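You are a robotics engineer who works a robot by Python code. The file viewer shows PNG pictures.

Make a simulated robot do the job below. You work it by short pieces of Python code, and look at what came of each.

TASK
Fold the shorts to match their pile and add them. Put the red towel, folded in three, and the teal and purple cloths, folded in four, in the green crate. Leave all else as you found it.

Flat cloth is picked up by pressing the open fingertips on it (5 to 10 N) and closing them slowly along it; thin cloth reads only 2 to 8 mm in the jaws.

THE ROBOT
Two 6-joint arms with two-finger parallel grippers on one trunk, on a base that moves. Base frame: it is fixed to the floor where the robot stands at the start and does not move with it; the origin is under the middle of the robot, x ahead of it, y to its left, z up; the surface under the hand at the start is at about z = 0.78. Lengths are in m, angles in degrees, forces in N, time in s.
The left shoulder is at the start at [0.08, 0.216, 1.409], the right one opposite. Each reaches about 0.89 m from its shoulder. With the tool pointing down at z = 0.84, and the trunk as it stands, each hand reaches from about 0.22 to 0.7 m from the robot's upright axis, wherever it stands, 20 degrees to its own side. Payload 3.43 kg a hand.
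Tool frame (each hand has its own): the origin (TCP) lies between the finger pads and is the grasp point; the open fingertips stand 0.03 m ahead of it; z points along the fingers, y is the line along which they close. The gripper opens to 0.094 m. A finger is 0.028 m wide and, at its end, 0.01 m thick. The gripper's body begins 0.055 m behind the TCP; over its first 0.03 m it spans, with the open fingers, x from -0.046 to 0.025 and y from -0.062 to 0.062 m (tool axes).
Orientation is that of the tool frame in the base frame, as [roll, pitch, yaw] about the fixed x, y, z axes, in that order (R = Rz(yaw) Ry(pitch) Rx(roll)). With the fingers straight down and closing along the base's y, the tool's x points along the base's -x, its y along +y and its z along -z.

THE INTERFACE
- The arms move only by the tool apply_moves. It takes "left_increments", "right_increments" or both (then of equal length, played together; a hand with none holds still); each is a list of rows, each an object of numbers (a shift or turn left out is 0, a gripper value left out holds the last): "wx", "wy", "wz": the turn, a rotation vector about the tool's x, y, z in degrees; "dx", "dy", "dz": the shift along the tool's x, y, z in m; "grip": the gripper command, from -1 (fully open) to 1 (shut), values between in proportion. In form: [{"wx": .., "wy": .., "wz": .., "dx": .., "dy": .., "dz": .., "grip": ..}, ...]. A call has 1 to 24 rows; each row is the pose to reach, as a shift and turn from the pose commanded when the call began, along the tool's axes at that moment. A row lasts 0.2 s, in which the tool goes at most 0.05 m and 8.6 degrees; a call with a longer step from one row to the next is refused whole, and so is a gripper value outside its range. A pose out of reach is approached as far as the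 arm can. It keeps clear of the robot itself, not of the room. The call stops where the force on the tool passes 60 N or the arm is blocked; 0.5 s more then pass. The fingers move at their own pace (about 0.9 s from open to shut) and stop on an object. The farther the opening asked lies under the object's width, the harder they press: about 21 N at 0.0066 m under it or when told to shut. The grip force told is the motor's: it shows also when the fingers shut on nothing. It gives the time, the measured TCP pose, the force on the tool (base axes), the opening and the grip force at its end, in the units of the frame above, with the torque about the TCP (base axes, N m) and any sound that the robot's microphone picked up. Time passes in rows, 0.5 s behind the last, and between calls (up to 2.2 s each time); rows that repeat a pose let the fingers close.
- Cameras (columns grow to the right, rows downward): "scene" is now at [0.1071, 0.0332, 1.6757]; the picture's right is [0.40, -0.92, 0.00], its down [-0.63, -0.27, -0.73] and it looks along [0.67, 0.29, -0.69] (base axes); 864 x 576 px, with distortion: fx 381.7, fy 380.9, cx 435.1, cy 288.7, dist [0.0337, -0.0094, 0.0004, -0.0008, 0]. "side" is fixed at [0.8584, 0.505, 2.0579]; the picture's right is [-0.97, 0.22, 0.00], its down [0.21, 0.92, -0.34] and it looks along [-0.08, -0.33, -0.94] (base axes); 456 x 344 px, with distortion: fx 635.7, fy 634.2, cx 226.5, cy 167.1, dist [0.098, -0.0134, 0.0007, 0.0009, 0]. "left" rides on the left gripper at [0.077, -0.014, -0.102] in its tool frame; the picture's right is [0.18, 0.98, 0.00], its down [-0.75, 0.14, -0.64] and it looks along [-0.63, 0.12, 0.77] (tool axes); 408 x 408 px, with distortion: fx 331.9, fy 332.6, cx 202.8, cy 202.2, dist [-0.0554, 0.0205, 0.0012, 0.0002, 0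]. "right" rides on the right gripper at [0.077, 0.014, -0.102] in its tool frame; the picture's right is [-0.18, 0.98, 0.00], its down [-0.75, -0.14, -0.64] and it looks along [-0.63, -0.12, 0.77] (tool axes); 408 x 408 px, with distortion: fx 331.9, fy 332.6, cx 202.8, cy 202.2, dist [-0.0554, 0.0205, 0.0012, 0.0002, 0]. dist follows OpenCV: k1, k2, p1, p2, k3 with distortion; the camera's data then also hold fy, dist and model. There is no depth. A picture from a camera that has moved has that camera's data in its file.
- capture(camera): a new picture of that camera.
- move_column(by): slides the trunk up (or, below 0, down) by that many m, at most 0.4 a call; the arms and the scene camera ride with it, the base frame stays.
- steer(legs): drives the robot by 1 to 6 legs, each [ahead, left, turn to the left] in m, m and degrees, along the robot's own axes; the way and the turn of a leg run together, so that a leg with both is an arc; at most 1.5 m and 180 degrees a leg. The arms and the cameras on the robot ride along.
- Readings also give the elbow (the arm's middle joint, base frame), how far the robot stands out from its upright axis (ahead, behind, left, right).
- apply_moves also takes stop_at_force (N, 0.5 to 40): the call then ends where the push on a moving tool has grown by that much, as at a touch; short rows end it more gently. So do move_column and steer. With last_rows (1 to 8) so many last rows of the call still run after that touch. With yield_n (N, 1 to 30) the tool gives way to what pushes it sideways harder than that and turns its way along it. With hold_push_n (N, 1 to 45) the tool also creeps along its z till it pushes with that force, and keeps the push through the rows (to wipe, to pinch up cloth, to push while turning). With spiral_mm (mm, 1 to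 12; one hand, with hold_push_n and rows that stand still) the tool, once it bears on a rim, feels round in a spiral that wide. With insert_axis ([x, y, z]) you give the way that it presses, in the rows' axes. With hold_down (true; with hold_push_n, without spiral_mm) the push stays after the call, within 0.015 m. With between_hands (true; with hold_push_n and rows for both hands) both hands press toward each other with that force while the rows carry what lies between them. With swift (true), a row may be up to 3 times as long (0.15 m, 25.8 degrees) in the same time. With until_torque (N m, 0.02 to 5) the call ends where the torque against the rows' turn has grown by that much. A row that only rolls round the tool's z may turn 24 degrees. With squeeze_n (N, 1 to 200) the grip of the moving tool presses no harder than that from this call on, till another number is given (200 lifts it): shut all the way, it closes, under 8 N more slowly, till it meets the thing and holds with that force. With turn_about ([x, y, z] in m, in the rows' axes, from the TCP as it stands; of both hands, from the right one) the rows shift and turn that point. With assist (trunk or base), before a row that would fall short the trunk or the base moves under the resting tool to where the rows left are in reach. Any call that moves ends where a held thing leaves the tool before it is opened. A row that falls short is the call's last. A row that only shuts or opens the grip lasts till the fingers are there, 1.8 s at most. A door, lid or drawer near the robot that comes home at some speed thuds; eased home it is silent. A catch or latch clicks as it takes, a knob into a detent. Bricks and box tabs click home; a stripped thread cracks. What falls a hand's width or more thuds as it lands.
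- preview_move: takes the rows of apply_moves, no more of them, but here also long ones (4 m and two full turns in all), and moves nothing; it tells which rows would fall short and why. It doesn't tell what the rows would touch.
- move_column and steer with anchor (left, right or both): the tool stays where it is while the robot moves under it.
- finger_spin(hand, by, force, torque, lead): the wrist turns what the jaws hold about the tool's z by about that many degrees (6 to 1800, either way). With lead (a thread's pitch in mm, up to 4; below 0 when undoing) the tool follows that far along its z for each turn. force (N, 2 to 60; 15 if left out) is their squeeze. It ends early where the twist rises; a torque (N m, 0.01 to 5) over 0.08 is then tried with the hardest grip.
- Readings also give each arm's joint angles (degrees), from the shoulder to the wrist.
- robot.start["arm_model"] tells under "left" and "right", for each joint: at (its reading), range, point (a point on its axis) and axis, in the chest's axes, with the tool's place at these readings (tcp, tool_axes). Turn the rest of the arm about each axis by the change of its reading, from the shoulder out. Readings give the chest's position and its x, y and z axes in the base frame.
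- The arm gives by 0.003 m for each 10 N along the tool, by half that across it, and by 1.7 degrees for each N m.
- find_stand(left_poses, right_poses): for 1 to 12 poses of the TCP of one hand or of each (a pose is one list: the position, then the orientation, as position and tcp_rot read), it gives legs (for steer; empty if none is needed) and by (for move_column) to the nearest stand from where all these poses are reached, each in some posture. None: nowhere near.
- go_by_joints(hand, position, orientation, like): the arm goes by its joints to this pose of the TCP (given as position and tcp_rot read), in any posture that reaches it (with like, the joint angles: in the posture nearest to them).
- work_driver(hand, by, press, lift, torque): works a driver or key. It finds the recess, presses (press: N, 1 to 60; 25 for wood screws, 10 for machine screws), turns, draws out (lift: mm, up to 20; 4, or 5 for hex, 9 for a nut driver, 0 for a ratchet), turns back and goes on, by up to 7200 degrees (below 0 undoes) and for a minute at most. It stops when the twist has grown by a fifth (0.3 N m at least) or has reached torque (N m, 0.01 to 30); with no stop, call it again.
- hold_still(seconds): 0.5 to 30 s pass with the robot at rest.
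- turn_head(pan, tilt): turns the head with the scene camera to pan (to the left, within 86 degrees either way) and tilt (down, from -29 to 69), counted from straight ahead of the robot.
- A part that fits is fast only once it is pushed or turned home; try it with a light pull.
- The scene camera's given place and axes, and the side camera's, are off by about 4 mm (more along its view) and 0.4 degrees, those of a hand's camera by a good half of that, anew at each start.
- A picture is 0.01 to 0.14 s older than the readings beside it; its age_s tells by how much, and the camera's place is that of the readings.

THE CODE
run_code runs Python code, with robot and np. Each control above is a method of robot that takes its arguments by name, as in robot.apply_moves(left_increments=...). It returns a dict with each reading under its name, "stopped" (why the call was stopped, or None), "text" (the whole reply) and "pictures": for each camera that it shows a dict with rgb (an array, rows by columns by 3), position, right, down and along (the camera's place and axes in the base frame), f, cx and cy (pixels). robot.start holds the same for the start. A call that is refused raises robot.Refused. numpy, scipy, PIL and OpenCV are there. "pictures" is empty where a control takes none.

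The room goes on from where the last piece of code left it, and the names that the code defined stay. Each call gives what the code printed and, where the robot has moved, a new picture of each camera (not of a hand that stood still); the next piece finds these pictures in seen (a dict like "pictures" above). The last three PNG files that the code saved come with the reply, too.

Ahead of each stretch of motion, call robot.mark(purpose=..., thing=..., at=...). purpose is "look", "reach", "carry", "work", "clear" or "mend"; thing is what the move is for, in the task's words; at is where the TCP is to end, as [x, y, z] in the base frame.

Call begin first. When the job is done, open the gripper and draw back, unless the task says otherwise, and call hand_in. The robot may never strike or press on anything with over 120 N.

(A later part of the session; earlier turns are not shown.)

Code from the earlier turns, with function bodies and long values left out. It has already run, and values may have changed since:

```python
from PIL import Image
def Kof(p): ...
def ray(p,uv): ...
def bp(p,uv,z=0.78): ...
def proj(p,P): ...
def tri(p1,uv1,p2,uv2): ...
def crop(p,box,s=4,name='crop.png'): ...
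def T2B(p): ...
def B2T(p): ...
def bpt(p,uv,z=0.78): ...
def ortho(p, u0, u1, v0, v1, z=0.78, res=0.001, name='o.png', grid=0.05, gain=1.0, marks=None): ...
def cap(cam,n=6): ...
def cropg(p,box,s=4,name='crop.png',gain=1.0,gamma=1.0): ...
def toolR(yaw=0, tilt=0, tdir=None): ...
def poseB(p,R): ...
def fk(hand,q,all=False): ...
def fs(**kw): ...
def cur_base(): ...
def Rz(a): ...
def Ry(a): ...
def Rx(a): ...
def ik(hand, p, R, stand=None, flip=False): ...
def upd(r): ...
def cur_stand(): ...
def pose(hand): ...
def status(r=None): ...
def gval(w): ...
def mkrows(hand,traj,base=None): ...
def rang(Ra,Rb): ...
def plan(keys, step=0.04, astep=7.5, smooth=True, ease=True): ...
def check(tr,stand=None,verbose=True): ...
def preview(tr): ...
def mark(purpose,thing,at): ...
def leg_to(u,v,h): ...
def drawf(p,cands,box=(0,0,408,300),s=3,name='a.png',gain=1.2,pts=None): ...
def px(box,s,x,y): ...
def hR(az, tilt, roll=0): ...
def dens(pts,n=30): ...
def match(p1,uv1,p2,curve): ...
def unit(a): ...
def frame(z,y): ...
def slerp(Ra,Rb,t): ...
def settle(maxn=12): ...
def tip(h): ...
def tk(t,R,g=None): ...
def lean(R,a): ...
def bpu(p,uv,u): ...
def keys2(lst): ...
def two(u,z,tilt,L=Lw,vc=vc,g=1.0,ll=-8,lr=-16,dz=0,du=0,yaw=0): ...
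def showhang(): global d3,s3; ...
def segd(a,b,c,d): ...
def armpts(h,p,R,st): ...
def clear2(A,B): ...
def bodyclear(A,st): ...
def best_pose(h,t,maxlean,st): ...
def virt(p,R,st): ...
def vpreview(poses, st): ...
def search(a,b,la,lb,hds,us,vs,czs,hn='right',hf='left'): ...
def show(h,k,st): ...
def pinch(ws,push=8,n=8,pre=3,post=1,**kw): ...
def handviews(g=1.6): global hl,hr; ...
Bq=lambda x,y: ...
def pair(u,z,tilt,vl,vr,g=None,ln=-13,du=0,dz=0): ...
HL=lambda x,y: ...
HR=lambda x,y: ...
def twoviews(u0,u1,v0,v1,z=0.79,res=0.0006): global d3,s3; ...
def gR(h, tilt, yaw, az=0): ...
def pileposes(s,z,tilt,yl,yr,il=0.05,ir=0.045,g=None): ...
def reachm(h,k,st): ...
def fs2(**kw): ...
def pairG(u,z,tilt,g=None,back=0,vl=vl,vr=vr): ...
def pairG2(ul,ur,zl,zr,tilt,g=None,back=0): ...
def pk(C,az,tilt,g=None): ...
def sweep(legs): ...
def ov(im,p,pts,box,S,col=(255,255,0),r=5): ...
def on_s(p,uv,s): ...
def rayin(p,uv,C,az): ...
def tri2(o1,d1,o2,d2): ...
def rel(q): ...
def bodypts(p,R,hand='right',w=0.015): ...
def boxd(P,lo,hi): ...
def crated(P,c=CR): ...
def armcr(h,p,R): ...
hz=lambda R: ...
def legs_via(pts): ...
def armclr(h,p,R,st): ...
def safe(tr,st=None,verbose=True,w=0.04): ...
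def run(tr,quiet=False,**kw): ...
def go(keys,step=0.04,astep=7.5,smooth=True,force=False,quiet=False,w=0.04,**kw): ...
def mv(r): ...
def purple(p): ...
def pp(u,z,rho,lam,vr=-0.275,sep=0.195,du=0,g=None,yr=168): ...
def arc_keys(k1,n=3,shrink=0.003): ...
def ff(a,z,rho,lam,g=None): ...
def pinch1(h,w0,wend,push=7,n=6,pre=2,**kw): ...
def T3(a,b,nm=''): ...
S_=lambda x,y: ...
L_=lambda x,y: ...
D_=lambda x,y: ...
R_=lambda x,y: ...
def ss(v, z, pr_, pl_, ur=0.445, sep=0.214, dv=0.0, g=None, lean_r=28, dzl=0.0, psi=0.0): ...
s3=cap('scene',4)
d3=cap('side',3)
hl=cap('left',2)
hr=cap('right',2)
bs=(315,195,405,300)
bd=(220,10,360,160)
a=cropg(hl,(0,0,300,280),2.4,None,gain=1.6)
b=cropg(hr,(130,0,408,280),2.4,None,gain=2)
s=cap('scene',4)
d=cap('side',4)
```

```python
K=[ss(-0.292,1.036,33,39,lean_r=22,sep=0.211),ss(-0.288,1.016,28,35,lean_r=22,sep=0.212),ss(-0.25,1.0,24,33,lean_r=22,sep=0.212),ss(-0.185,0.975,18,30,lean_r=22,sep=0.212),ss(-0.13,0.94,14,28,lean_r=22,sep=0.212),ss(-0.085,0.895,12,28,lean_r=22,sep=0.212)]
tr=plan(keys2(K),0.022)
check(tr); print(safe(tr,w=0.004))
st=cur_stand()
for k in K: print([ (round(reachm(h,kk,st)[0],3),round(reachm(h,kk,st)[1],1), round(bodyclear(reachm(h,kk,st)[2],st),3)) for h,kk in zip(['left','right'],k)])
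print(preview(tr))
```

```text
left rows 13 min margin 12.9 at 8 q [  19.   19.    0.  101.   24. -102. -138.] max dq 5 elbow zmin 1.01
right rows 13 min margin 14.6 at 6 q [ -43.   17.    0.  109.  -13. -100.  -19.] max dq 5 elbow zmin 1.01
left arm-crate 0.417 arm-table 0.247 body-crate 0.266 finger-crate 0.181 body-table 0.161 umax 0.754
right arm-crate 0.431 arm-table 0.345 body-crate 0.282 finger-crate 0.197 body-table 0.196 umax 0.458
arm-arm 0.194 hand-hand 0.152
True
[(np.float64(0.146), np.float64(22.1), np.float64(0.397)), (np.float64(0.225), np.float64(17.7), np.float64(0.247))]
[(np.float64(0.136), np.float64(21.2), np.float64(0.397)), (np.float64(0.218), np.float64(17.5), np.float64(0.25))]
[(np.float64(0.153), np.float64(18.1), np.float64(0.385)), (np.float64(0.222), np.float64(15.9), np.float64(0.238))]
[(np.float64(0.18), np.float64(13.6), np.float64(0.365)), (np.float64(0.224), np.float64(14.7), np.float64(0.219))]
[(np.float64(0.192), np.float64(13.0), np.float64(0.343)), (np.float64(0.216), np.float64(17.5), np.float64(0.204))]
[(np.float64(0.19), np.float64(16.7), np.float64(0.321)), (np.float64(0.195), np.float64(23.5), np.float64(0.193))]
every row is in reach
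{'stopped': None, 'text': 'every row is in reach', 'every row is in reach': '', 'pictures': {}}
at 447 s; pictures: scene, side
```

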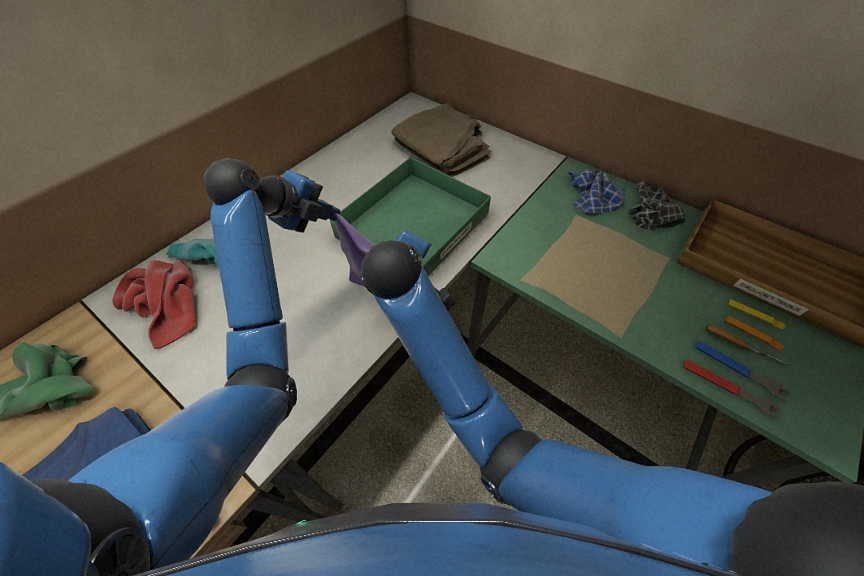

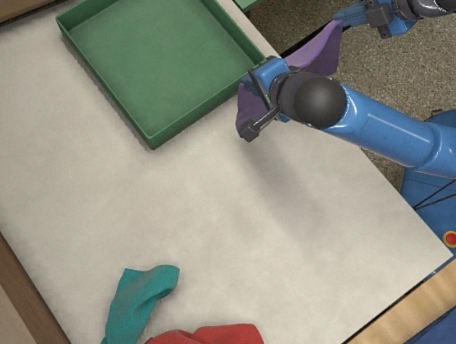

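```python
mark('work','purple cloth: lay its lower half on the table',(0.445,-0.085,0.92))
r=go(keys2(K),0.022,w=0.004)
twoviews(0.38,0.76,-0.38,0.0)
cropg(s3,(270,180,470,380),4,'a.png',1.5); cropg(d3,(200,20,420,220),4,'b.png',1.3)
```

```text
left [ 0.657  -0.073   0.9212] z-axis [ 0.   -0.47 -0.88] y [ 0.   -0.88  0.47] open 0.0029 gf 14.3 F [-1.1 -0.7 -0.6] q [25.4, 12.3, 0.0, 100.4, 24.9, -98.2, -146.0]
right [ 0.4341 -0.0803  0.9227] z-axis [ 0.37 -0.19 -0.91] y [ 0.    0.98 -0.2 ] open 0.0031 gf 20.9 F [-0.7 -1.4 -2.5] q [-53.4, 12.2, 0.0, 101.8, -11.3, -91.8, -3.9]
stand [  0.062   0.147 -52.469   1.36 ] t 450.9 stopped None
EXTRA ["left joints allow a turn about the tool's z of: [20.0, -310.0]", "right joints allow a turn about the tool's z of: [170.0, -160.0]", 'stops so far: 2']
at 451 s; pictures: scene, right, left, side, o.png, a.png, b.png
```

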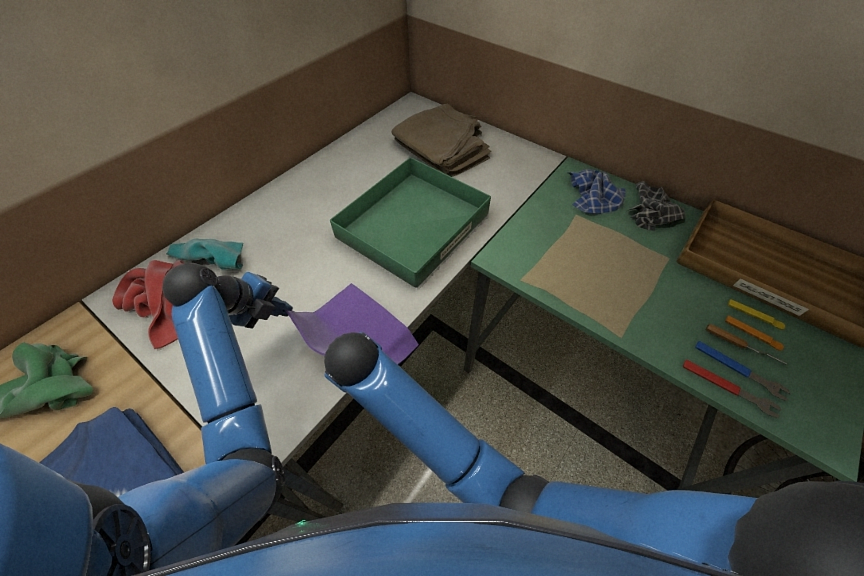

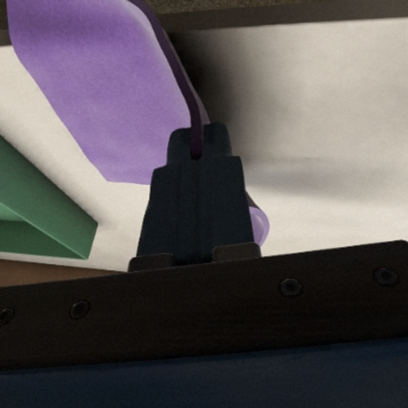

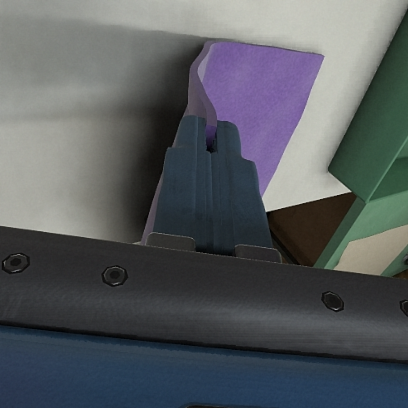

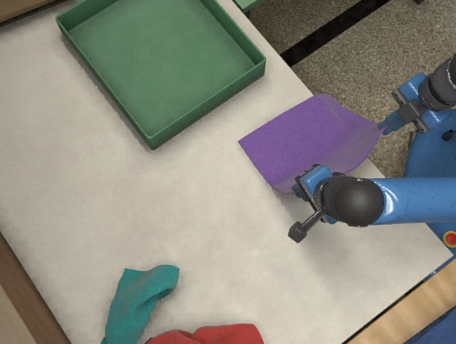

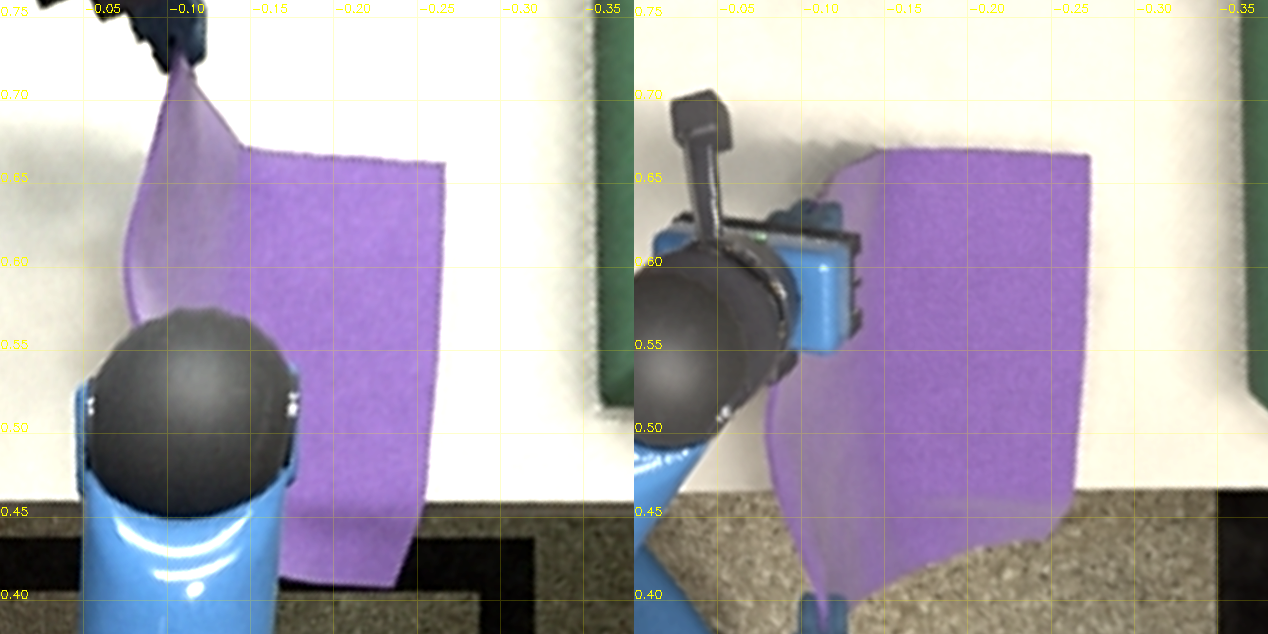

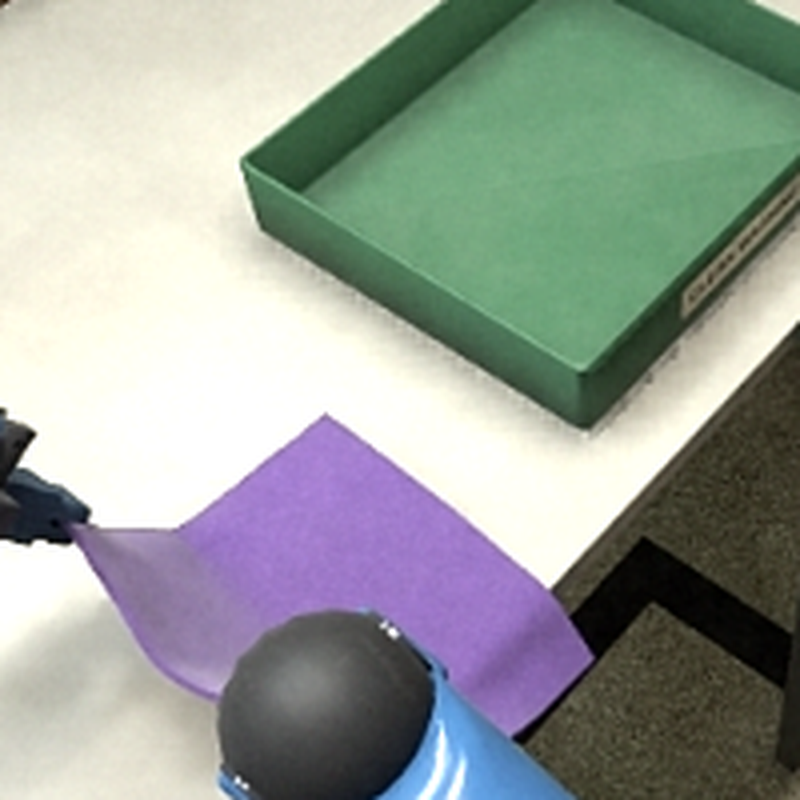

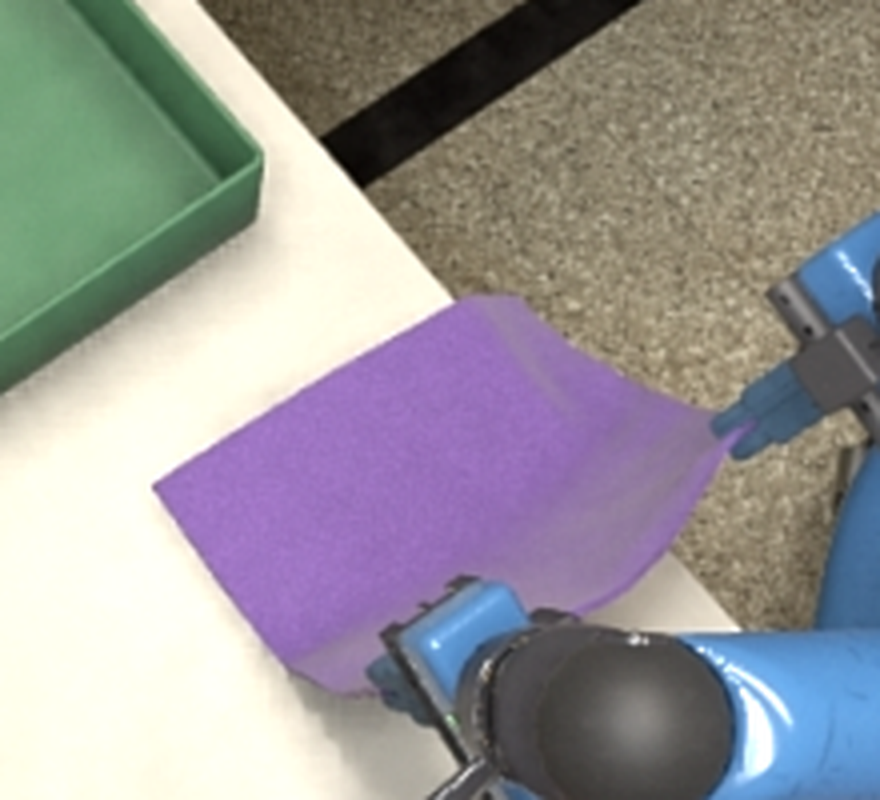

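```python
Rl=pose('left')[1]; tl=tip('left')
bs=(270,180,470,380); bd=(200,20,420,220)
Af=T3((s3,px(bs,4,325,413)),(d3,px(bd,4,152,487)),'far corner')
An=T3((s3,px(bs,4,596,660)),(d3,px(bd,4,522,297)),'near corner')
hl=cap('left',3); hr=cap('right',3)
print('left cam far corner',bpt(hl,(324,55),0.783),'far side',bpt(hl,(215,41),0.783),'edge',bpt(hl,(265,190),0.783))
print('right cam far corner',bpt(hr,(108,181),0.783),'edge',bpt(hr,(60,112),0.783),bpt(hr,(20,60),0.783))
print('scene',bpt(s3,px(bs,4,325,413),0.783),bpt(s3,px(bs,4,550,588),0.783),bpt(s3,px(bs,4,182,527),0.783))
print('side',bpt(d3,px(bd,4,152,487),0.783),bpt(d3,px(bd,4,460,300),0.783),bpt(d3,px(bd,4,285,663),0.783))
for ch in (1.36,1.32,1.29):
    st=(0.062,0.147,-52.47,ch)
    for pl in (-5,0,10,20):
        k=ss(-0.24,0.793,-5,pl,ur=0.435,lean_r=22,sep=0.214,psi=-3.2,dv=-0.01)
        print(ch,pl,[ (round(reachm(h,kk,st)[0],3),round(reachm(h,kk,st)[1],1), round(bodyclear(reachm(h,kk,st)[2],st),3),np.round(armclr(h,kk[0],kk[1],st),3)) for h,kk in zip(['left','right'],k)])
handviews(1.5)
```

```text
far corner [ 0.6663 -0.2714  0.7855] 0.0053 in left tip frame [0.0087 0.1115 0.183 ]
near corner [ 0.4198 -0.2526  0.7526] 0.0065 in left tip frame [-0.2378  0.0787  0.2028]
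left cam far corner [ 0.66698491 -0.27396576  0.783     ] far side [ 0.67222042 -0.15373182  0.783     ] edge [ 0.50791831 -0.26506955  0.783     ]
right cam far corner [ 0.67177404 -0.26859631  0.783     ] edge [ 0.53950762 -0.26011303  0.783     ] [ 0.47715709 -0.25984048  0.783     ]
scene [ 0.66763194 -0.26956493  0.783     ] [ 0.46286448 -0.25885788  0.783     ] [ 0.67556517 -0.15091202  0.783     ]
side [ 0.66525452 -0.27491533  0.783     ] [ 0.46109454 -0.26556469  0.783     ] [ 0.6675237  -0.15293804  0.783     ]
1.36 -5 [(np.float64(-0.018), np.float64(-17.8), np.float64(0.445), array([0.198, 0.247])), (np.float64(0.108), np.float64(38.8), np.float64(0.256), array([0.26 , 0.258]))]
1.36 0 [(np.float64(-0.004), np.float64(-3.7), np.float64(0.447), array([0.208, 0.248])), (np.float64(0.108), np.float64(38.8), np.float64(0.256), array([0.26 , 0.258]))]
1.36 10 [(np.float64(0.021), np.float64(37.1), np.float64(0.411), array([0.227, 0.244])), (np.float64(0.108), np.float64(38.8), np.float64(0.256), array([0.26 , 0.258]))]
1.36 20 [(np.float64(0.039), np.float64(32.7), np.float64(0.389), array([0.246, 0.234])), (np.float64(0.108), np.float64(38.8), np.float64(0.256), array([0.26 , 0.258]))]
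1.32 -5 [(np.float64(-0.0), np.float64(15.9), np.float64(0.452), array([0.198, 0.247])), (np.float64(0.132), np.float64(31.8), np.float64(0.257), array([0.26 , 0.258]))]
1.32 0 [(np.float64(0.015), np.float64(31.3), np.float64(0.428), array([0.208, 0.248])), (np.float64(0.132), np.float64(31.8), np.float64(0.257), array([0.26 , 0.258]))]
1.32 10 [(np.float64(0.04), np.float64(31.7), np.float64(0.403), array([0.227, 0.244])), (np.float64(0.132), np.float64(31.8), np.float64(0.257), array([0.26 , 0.258]))]
1.32 20 [(np.float64(0.06), np.float64(34.8), np.float64(0.384), array([0.246, 0.234])), (np.float64(0.132), np.float64(31.8), np.float64(0.257), array([0.26 , 0.258]))]
1.29 -5 [(np.float64(0.012), np.float64(25.6), np.float64(0.436), array([0.198, 0.247])), (np.float64(0.148), np.float64(26.8), np.float64(0.258), array([0.26 , 0.258]))]
1.29 0 [(np.float64(0.027), np.float64(24.4), np.float64(0.422), array([0.208, 0.248])), (np.float64(0.148), np.float64(26.8), np.float64(0.258), array([0.26 , 0.258]))]
1.29 10 [(np.float64(0.053), np.float64(26.0), np.float64(0.401), array([0.227, 0.244])), (np.float64(0.148), np.float64(26.8), np.float64(0.258), array([0.26 , 0.258]))]
1.29 20 [(np.float64(0.074), np.float64(30.3), np.float64(0.384), array([0.246, 0.224])), (np.float64(0.148), np.float64(26.8), np.float64(0.258), array([0.26 , 0.258]))]
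at 451 s; pictures: h.png
```

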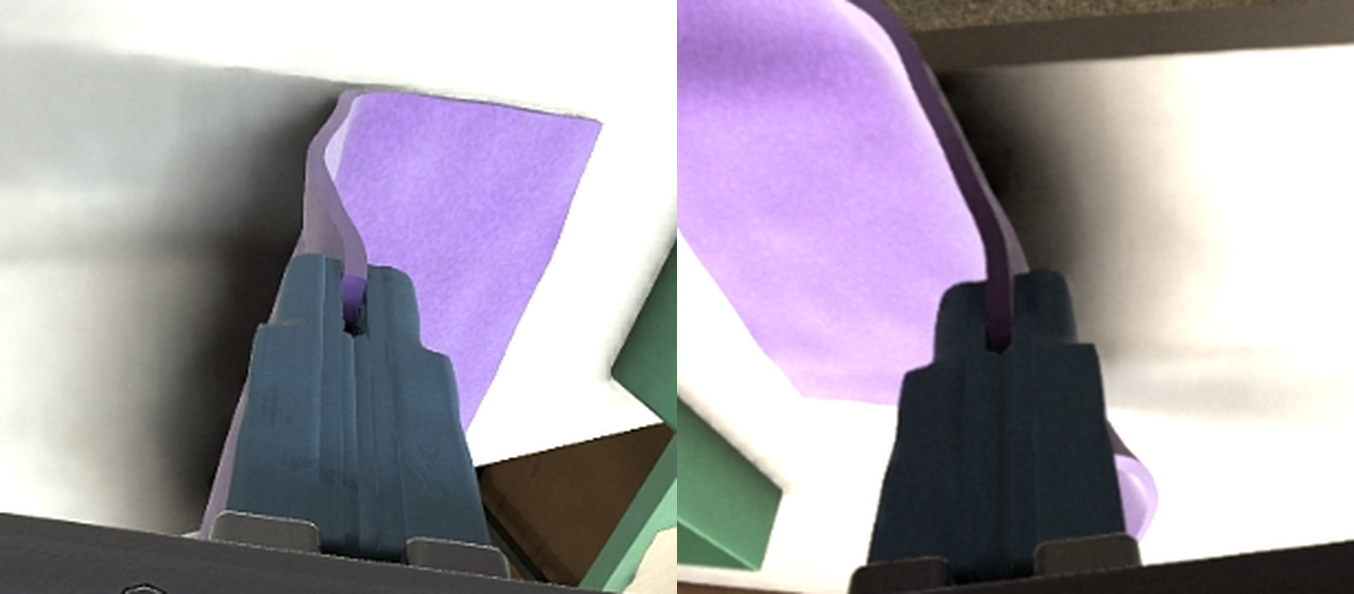

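```python
def fk(back,z,pr,pl,f=1.0,g=None):
    return ss(-0.2365+back,z,pr,pl,ur=0.434+back*0.05,sep=0.2145,dv=-0.012*f,psi=-2.8*f,lean_r=22,g=g)
K=[fk(0.115,0.897,6,22,0.6),fk(0.08,0.885,0,14,0.9),fk(0.043,0.857,-5,9),fk(0.012,0.819,-5,8),fk(0,0.795,-4,8)]
tr=plan(keys2(K),0.02)
check(tr); print(safe(tr,w=0.004)); print(preview(tr)['text'])
mark('work','purple cloth: fold in half',(0.434,-0.2365,0.82))
r=go(keys2(K),0.02,w=0.004)
twoviews(0.38,0.76,-0.38,0.0,z=0.785)
handviews(1.5)
```

```text
left rows 12 min margin 15.3 at 3 q [  14.   21.    0.   90.   15. -100. -140.] max dq 8 elbow zmin 1.02
right rows 12 min margin 22.6 at 2 q [-46.  12.   0. 103.  -3. -92.  -7.] max dq 4 elbow zmin 1.01
left arm-crate 0.226 arm-table 0.248 body-crate 0.066 finger-crate 0.086 body-table 0.091 umax 0.754
right arm-crate 0.265 arm-table 0.260 body-crate 0.102 finger-crate 0.131 body-table 0.186 umax 0.457
arm-arm 0.198 hand-hand 0.155
True
every row is in reach
every row is in reach
left [ 0.6465 -0.2544  0.825 ] z-axis [-0.01 -0.14 -0.99] y [-0.05 -0.99  0.14] open 0.0029 gf 15.4 F [-1.1  0.2 -0.2] q [2.2, 40.5, 0.0, 41.6, 5.5, -76.2, -133.7]
right [ 0.4225 -0.2382  0.8227] z-axis [ 0.38  0.05 -0.92] y [0.04 1.   0.07] open 0.0031 gf 21.3 F [-0.1 -1.9  0.8] q [-26.2, 15.4, 0.0, 79.7, 12.5, -76.4, -23.9]
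stand [  0.062   0.147 -52.464   1.36 ] t 454.0 stopped None
EXTRA ["left joints allow a turn about the tool's z of: [30.0, -300.0]", "right joints allow a turn about the tool's z of: [190.0, -140.0]", 'stops so far: 2']
at 454 s; pictures: scene, right, left, side, o.png, h.png
```

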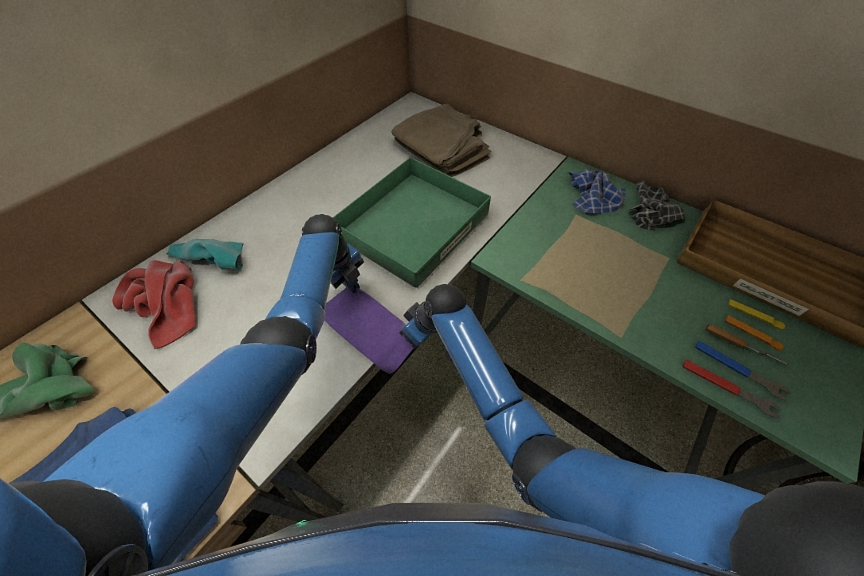

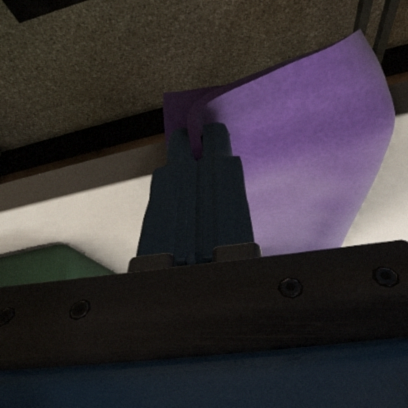

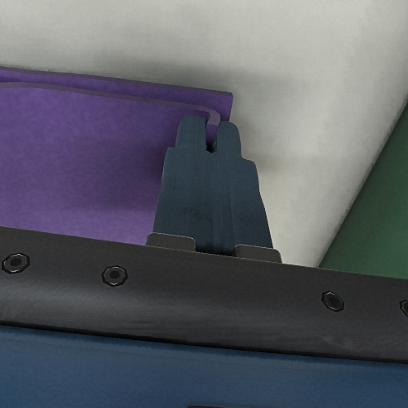

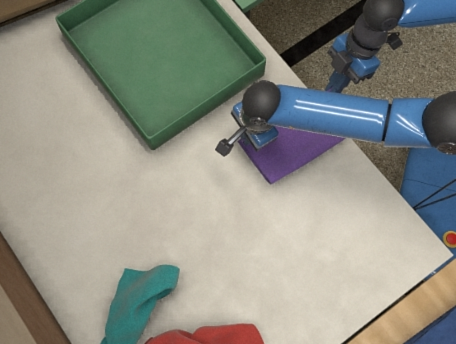

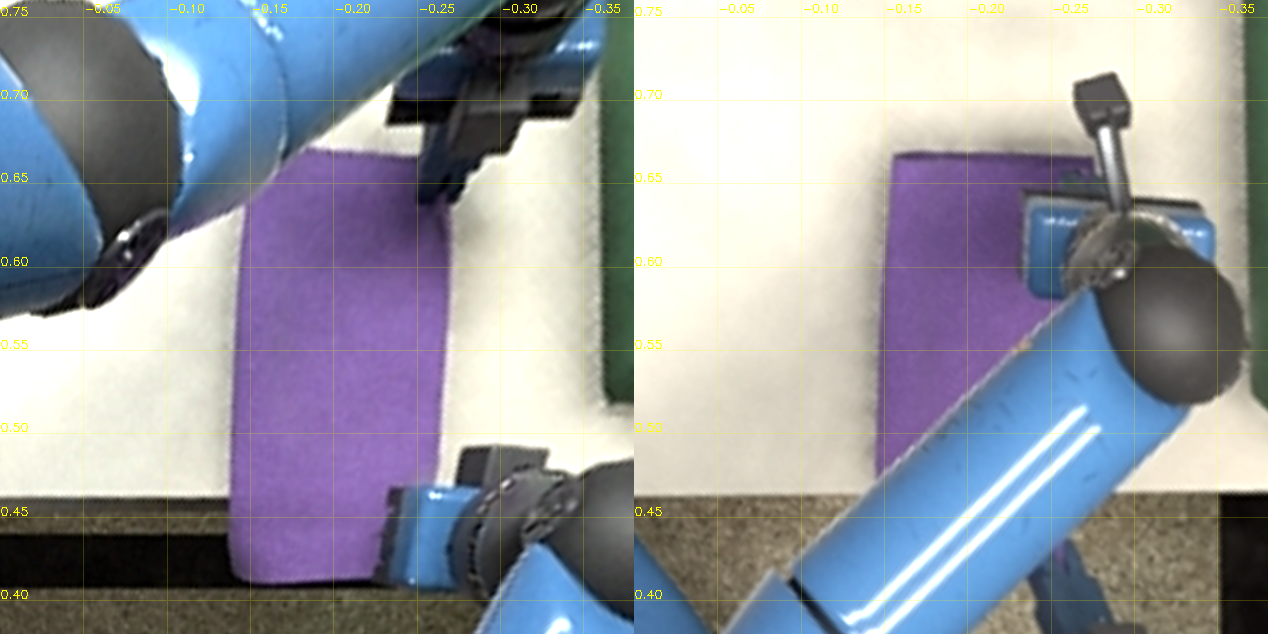

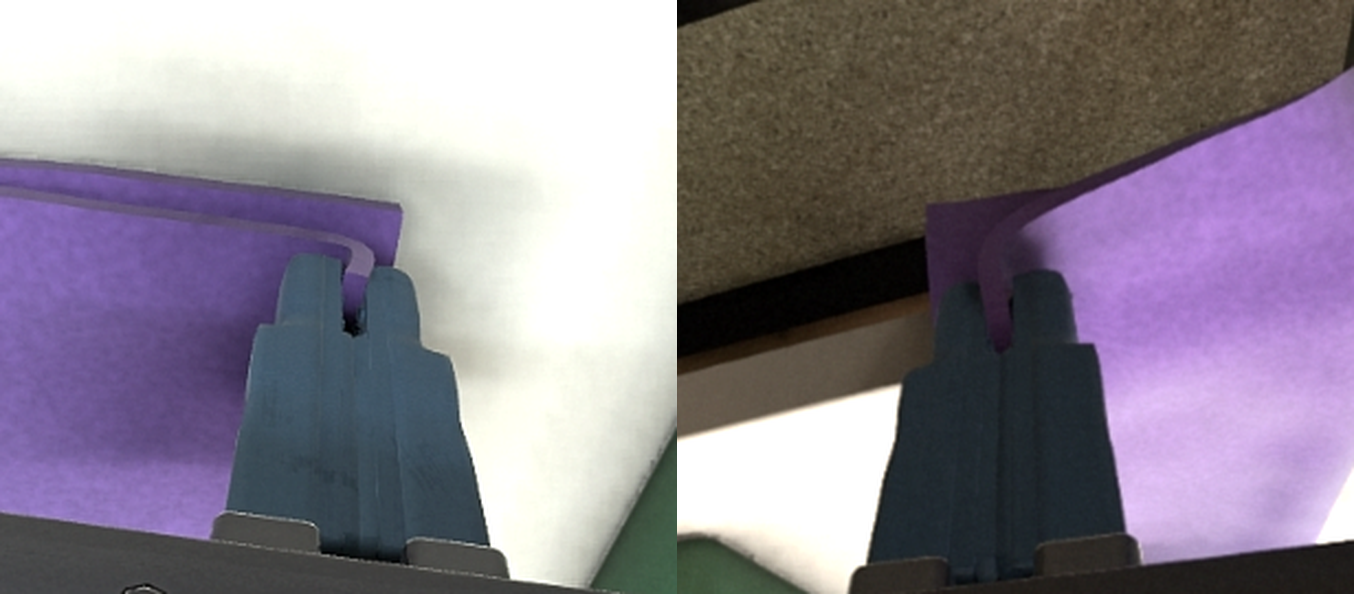

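```python
mark('clear','purple cloth',(0.40,-0.235,0.87))
r=mv(robot.apply_moves(left_increments=[dict(grip=gval(0.036))]*3,right_increments=[dict(grip=gval(0.058))]*3))
pl,Rl_=pose('left'); pr,Rr_=pose('right')
tl=tip('left'); tr_=tip('right')
K={'left':[tk(tl+[0,0,0.035],Rl_),tk(tl+[-0.01,0.08,0.11],Rx(-15)@Rl_)],'right':[tk(tr_+[-0.012,0,0.025],Rr_),tk(tr_+[-0.065,0.015,0.05],hR(-15,45,45))]}
tr=plan(K,0.03); check(tr); print(safe(tr,w=0.058))
r=go(K,0.03,w=0.058)
twoviews(0.38,0.76,-0.38,0.0,z=0.785)
hr=cap('right',3); cropg(hr,(0,0,408,300),2.5,'a.png',1.6)
```

```text
left rows 8 min margin 17.6 at 7 q [  12.   20.    0.   93.   18.  -97. -138.] max dq 8 elbow zmin 1.03
right rows 8 min margin 34.4 at 1 q [-26.  12.   0.  89.  12. -81. -25.] max dq 7 elbow zmin 1.00
left arm-crate 0.242 arm-table 0.260 body-crate 0.080 finger-crate 0.061 body-table 0.109 umax 0.746
right arm-crate 0.278 arm-table 0.275 body-crate 0.113 finger-crate 0.114 body-table 8.220 umax 0.443
arm-arm 0.231 hand-hand 0.163
True
left [ 0.6368 -0.1666  0.9323] z-axis [-0.01 -0.39 -0.92] y [-0.05 -0.92  0.39] open 0.0358 gf 0.1 F [-1.1  0.2 -2.4] q [12.3, 20.2, 0.0, 92.5, 17.9, -97.5, -137.9]
right [ 0.3483 -0.2156  0.8661] z-axis [ 0.69 -0.19 -0.7 ] y [-0.3   0.81 -0.5 ] open 0.058 gf 0.1 F [ 1.5 -1.8 -1.3] q [-26.6, -9.3, 0.0, 108.4, 9.4, -54.6, -58.2]
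stand [  0.062   0.147 -52.472   1.36 ] t 458.2 stopped None
EXTRA ["left joints allow a turn about the tool's z of: [30.0, -310.0]", "right joints allow a turn about the tool's z of: [230.0, -110.0]", 'stops so far: 2']
at 458 s; pictures: scene, right, left, side, o.png, a.png
```

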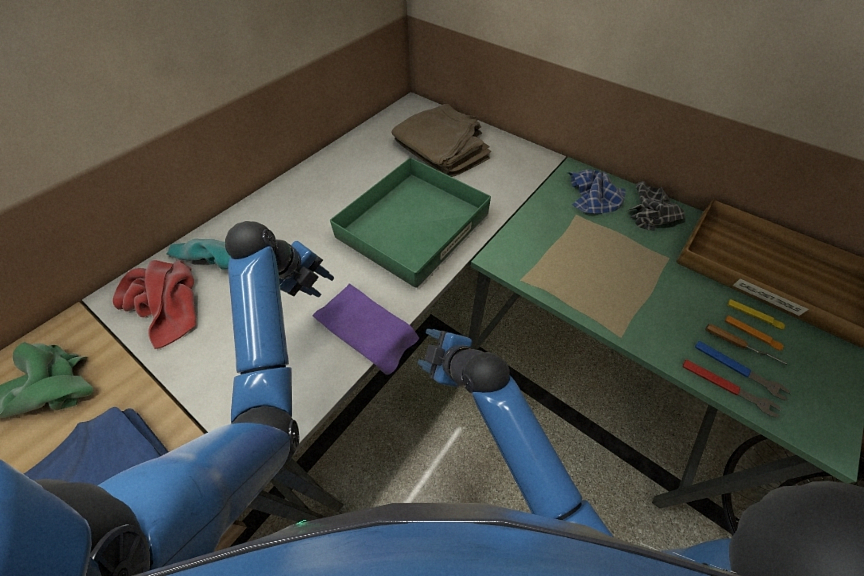

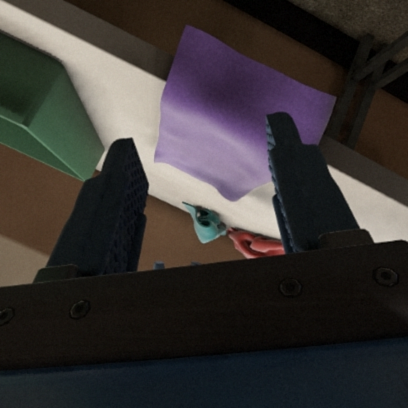

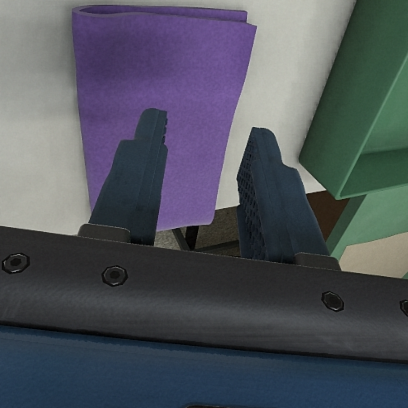

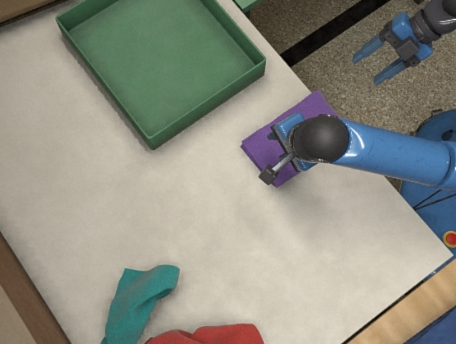

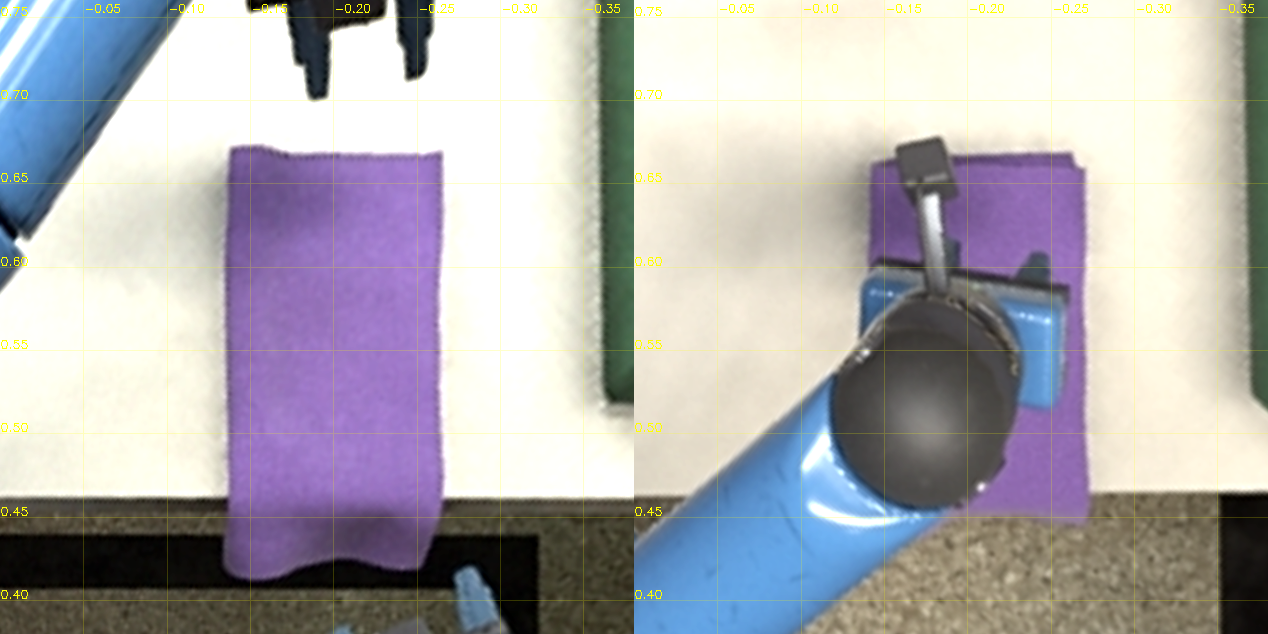

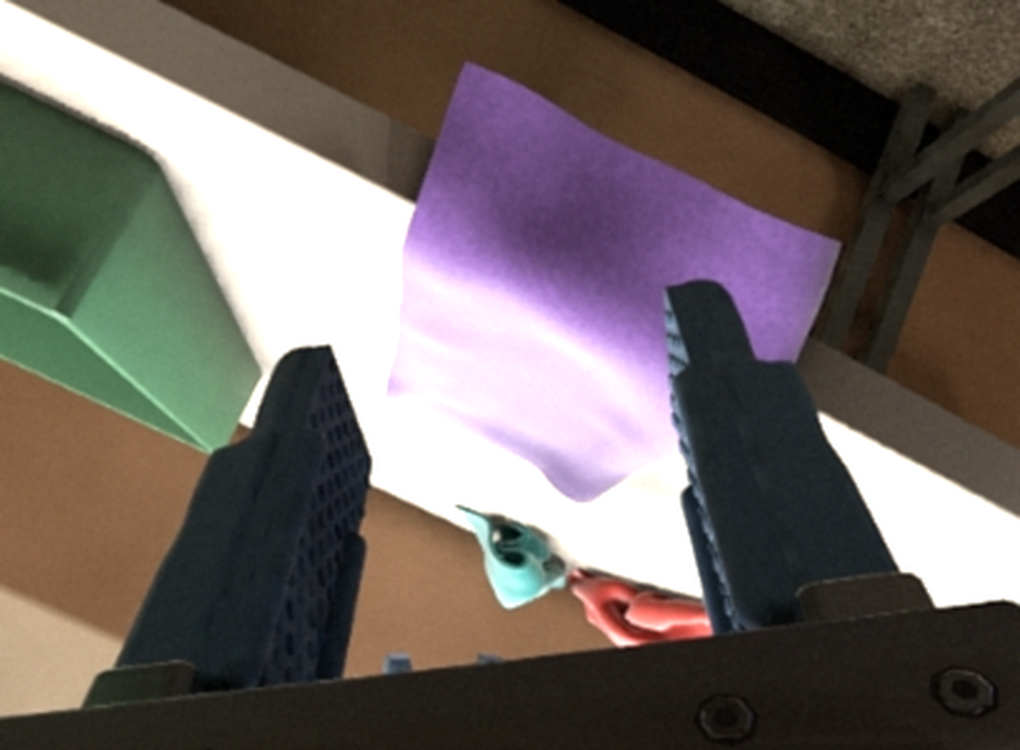

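```python
bs=(350,300,450,400)
cropg(s3,bs,9,'b.png',1.7); cropg(d3,(280,70,380,170),9,'c.png',1.5)
hr=cap('right',5); cropg(hr,(130,0,370,220),4,'a.png',2.0)
```

```text
at 458 s; pictures: b.png, c.png, a.png
```

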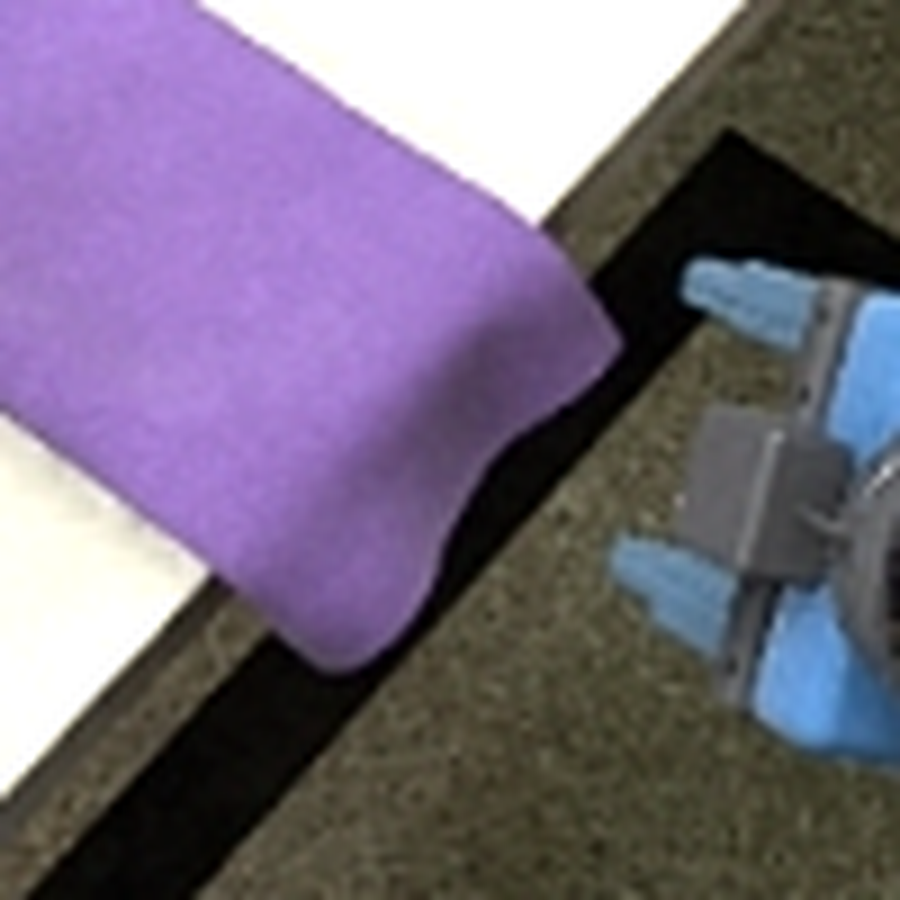

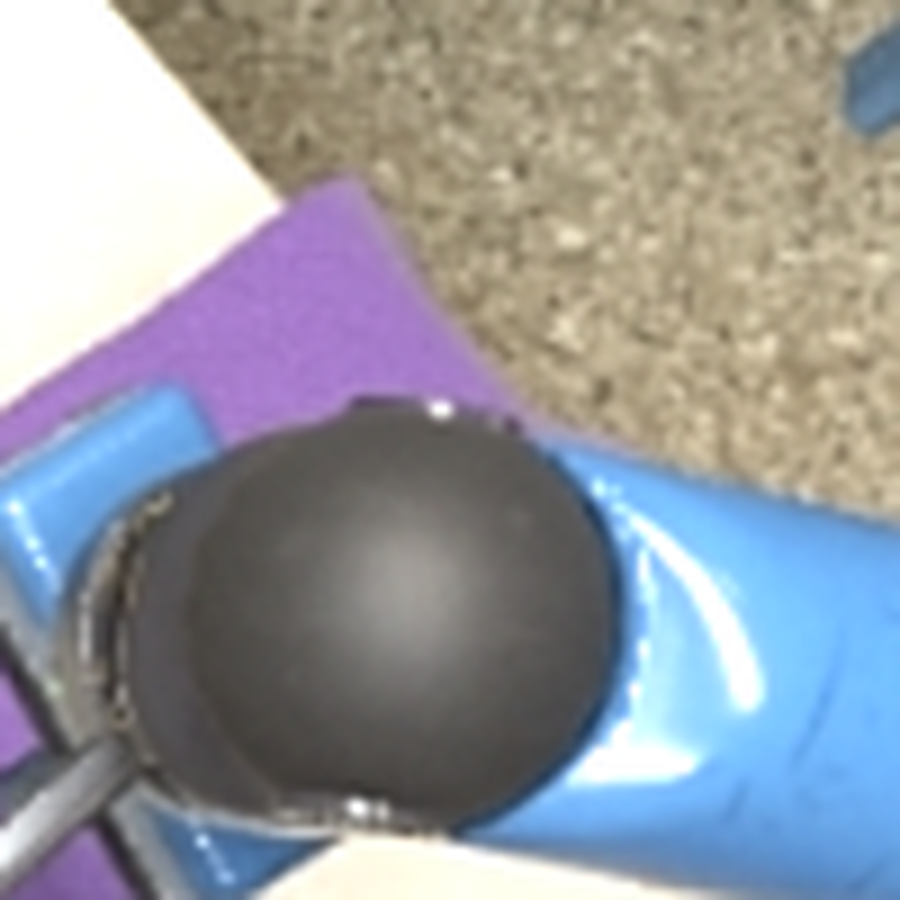

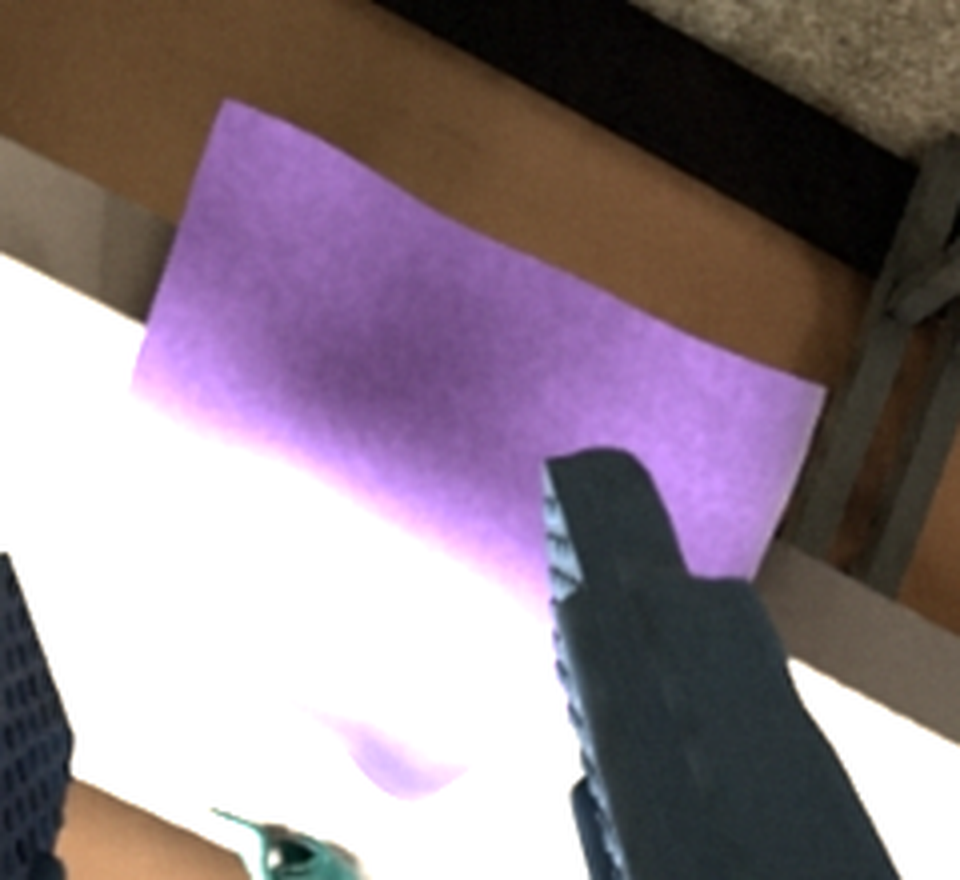

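```python
bh=(130,0,370,220)
c1=T3((s3,px(bs,9,624,345)),(hr,px(bh,4,226,99)),'open corner')
c2=T3((s3,px(bs,9,335,675)),(hr,px(bh,4,827,387)),'fold corner')
for q in [(440,215),(480,235),(520,253),(560,271)]:
    T3((s3,px(bs,9,480,478)),(hr,px(bh,4,*q)),'mid')
# table edge top / bottom seen from the hand camera
def hit_u(p,uv,u):
    o=B2T(p['position']); q=bpt(p,uv,0.5); d=q-o; return o+d*(u-o[0])/d[0]
print(hit_u(hr,px(bh,4,0,252),0.462),hit_u(hr,px(bh,4,0,135),0.462),hit_u(hr,px(bh,4,790,657),0.462),hit_u(hr,px(bh,4,790,540),0.462))
print(B2T(hr['position']))
```

```text
open corner [ 0.4305 -0.2636  0.7525] 0.0014 in left tip frame [-0.2161 -0.016   0.0398]
fold corner [ 0.4323 -0.1446  0.7452] 0.0002 in left tip frame [-0.2139 -0.1246 -0.0096]
mid [ 0.4418 -0.217   0.7425] 0.0098 in left tip frame [-0.2046 -0.0618  0.0268]
mid [ 0.4391 -0.2122  0.7461] 0.0026 in left tip frame [-0.2074 -0.0643  0.0213]
mid [ 0.4361 -0.2076  0.7498] 0.0044 in left tip frame [-0.2104 -0.0667  0.016 ]
mid [ 0.4327 -0.2031  0.7538] 0.0112 in left tip frame [-0.2137 -0.0688  0.0103]
[ 0.462      -0.292472    0.78093131] [ 0.462      -0.30284382  0.75959596] [ 0.462      -0.11985046  0.7817711 ] [ 0.462      -0.12868574  0.75911209]
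[ 0.22240958 -0.2267132   0.8928    ]
at 458 s; pictures: none, as the robot has not moved
```

```python
Rg=hR(0,88,90)
K={'left':[tk((0.635,-0.10,0.94),Rz(10)@Rx(-22)@toolR(180)),tk((0.63,-0.03,0.96),Rz(20)@Rx(-28)@toolR(180))],
   'right':[tk((0.375,-0.21,0.80),hR(-6,70,72),gval(0.09)),tk((0.408,-0.204,0.771),Rg,gval(0.09))]}
tr=plan(K,0.035); check(tr); print(safe(tr,w=0.09))
st=cur_stand()
for k in K['right']+[tk((0.468,-0.204,0.771),Rg)]:
    a=reachm('right',k,st); print(round(a[0],3),round(a[1],1),round(bodyclear(a[2],st),3),ik('right',k[0],k[1])[0].round(0))
print(preview(tr)['text'])
```

```text
left rows 10 min margin 8.5 at 5 q [  19.   13.    0.  110.   16. -106. -129.] max dq 4 elbow zmin 1.00
right rows 10 min margin -2.3 at 6 q [-19. -10.   0.  79.  99. -28. 174.] max dq 333 elbow zmin 1.00
left arm-crate 0.395 arm-table 0.249 body-crate 0.233 finger-crate 0.161 body-table 0.183 umax 0.735
right arm-crate 0.378 arm-table 0.289 body-crate 0.228 finger-crate 0.164 body-table 8.220 umax 0.410
arm-arm 0.303 hand-hand 0.234
True
0.139 16.8 0.231 [ -20.  -12.    0.   87.   75.  -26. -155.]
0.038 33.8 0.236 [-19.   2.   0.  51. 130. -47. 128.]
0.014 24.5 0.25 [-24.  13.   0.  36. 140. -46. 119.]
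right hand would fall short: row 7, 8, 9, 10 (row 7: joint 6 at its end (1 is at the shoulder); short by 0.006 m and 3.0 degrees; another posture of the arm reaches the last pose; with assist the robot looks for a place from which the rows are in reach)
right hand would fall short: row 7, 8, 9, 10 (row 7: joint 6 at its end (1 is at the shoulder); short by 0.006 m and 3.0 degrees; another posture of the arm reaches the last pose; with assist the robot looks for a place from which the rows are in reach)
at 458 s; pictures: scene, side
```

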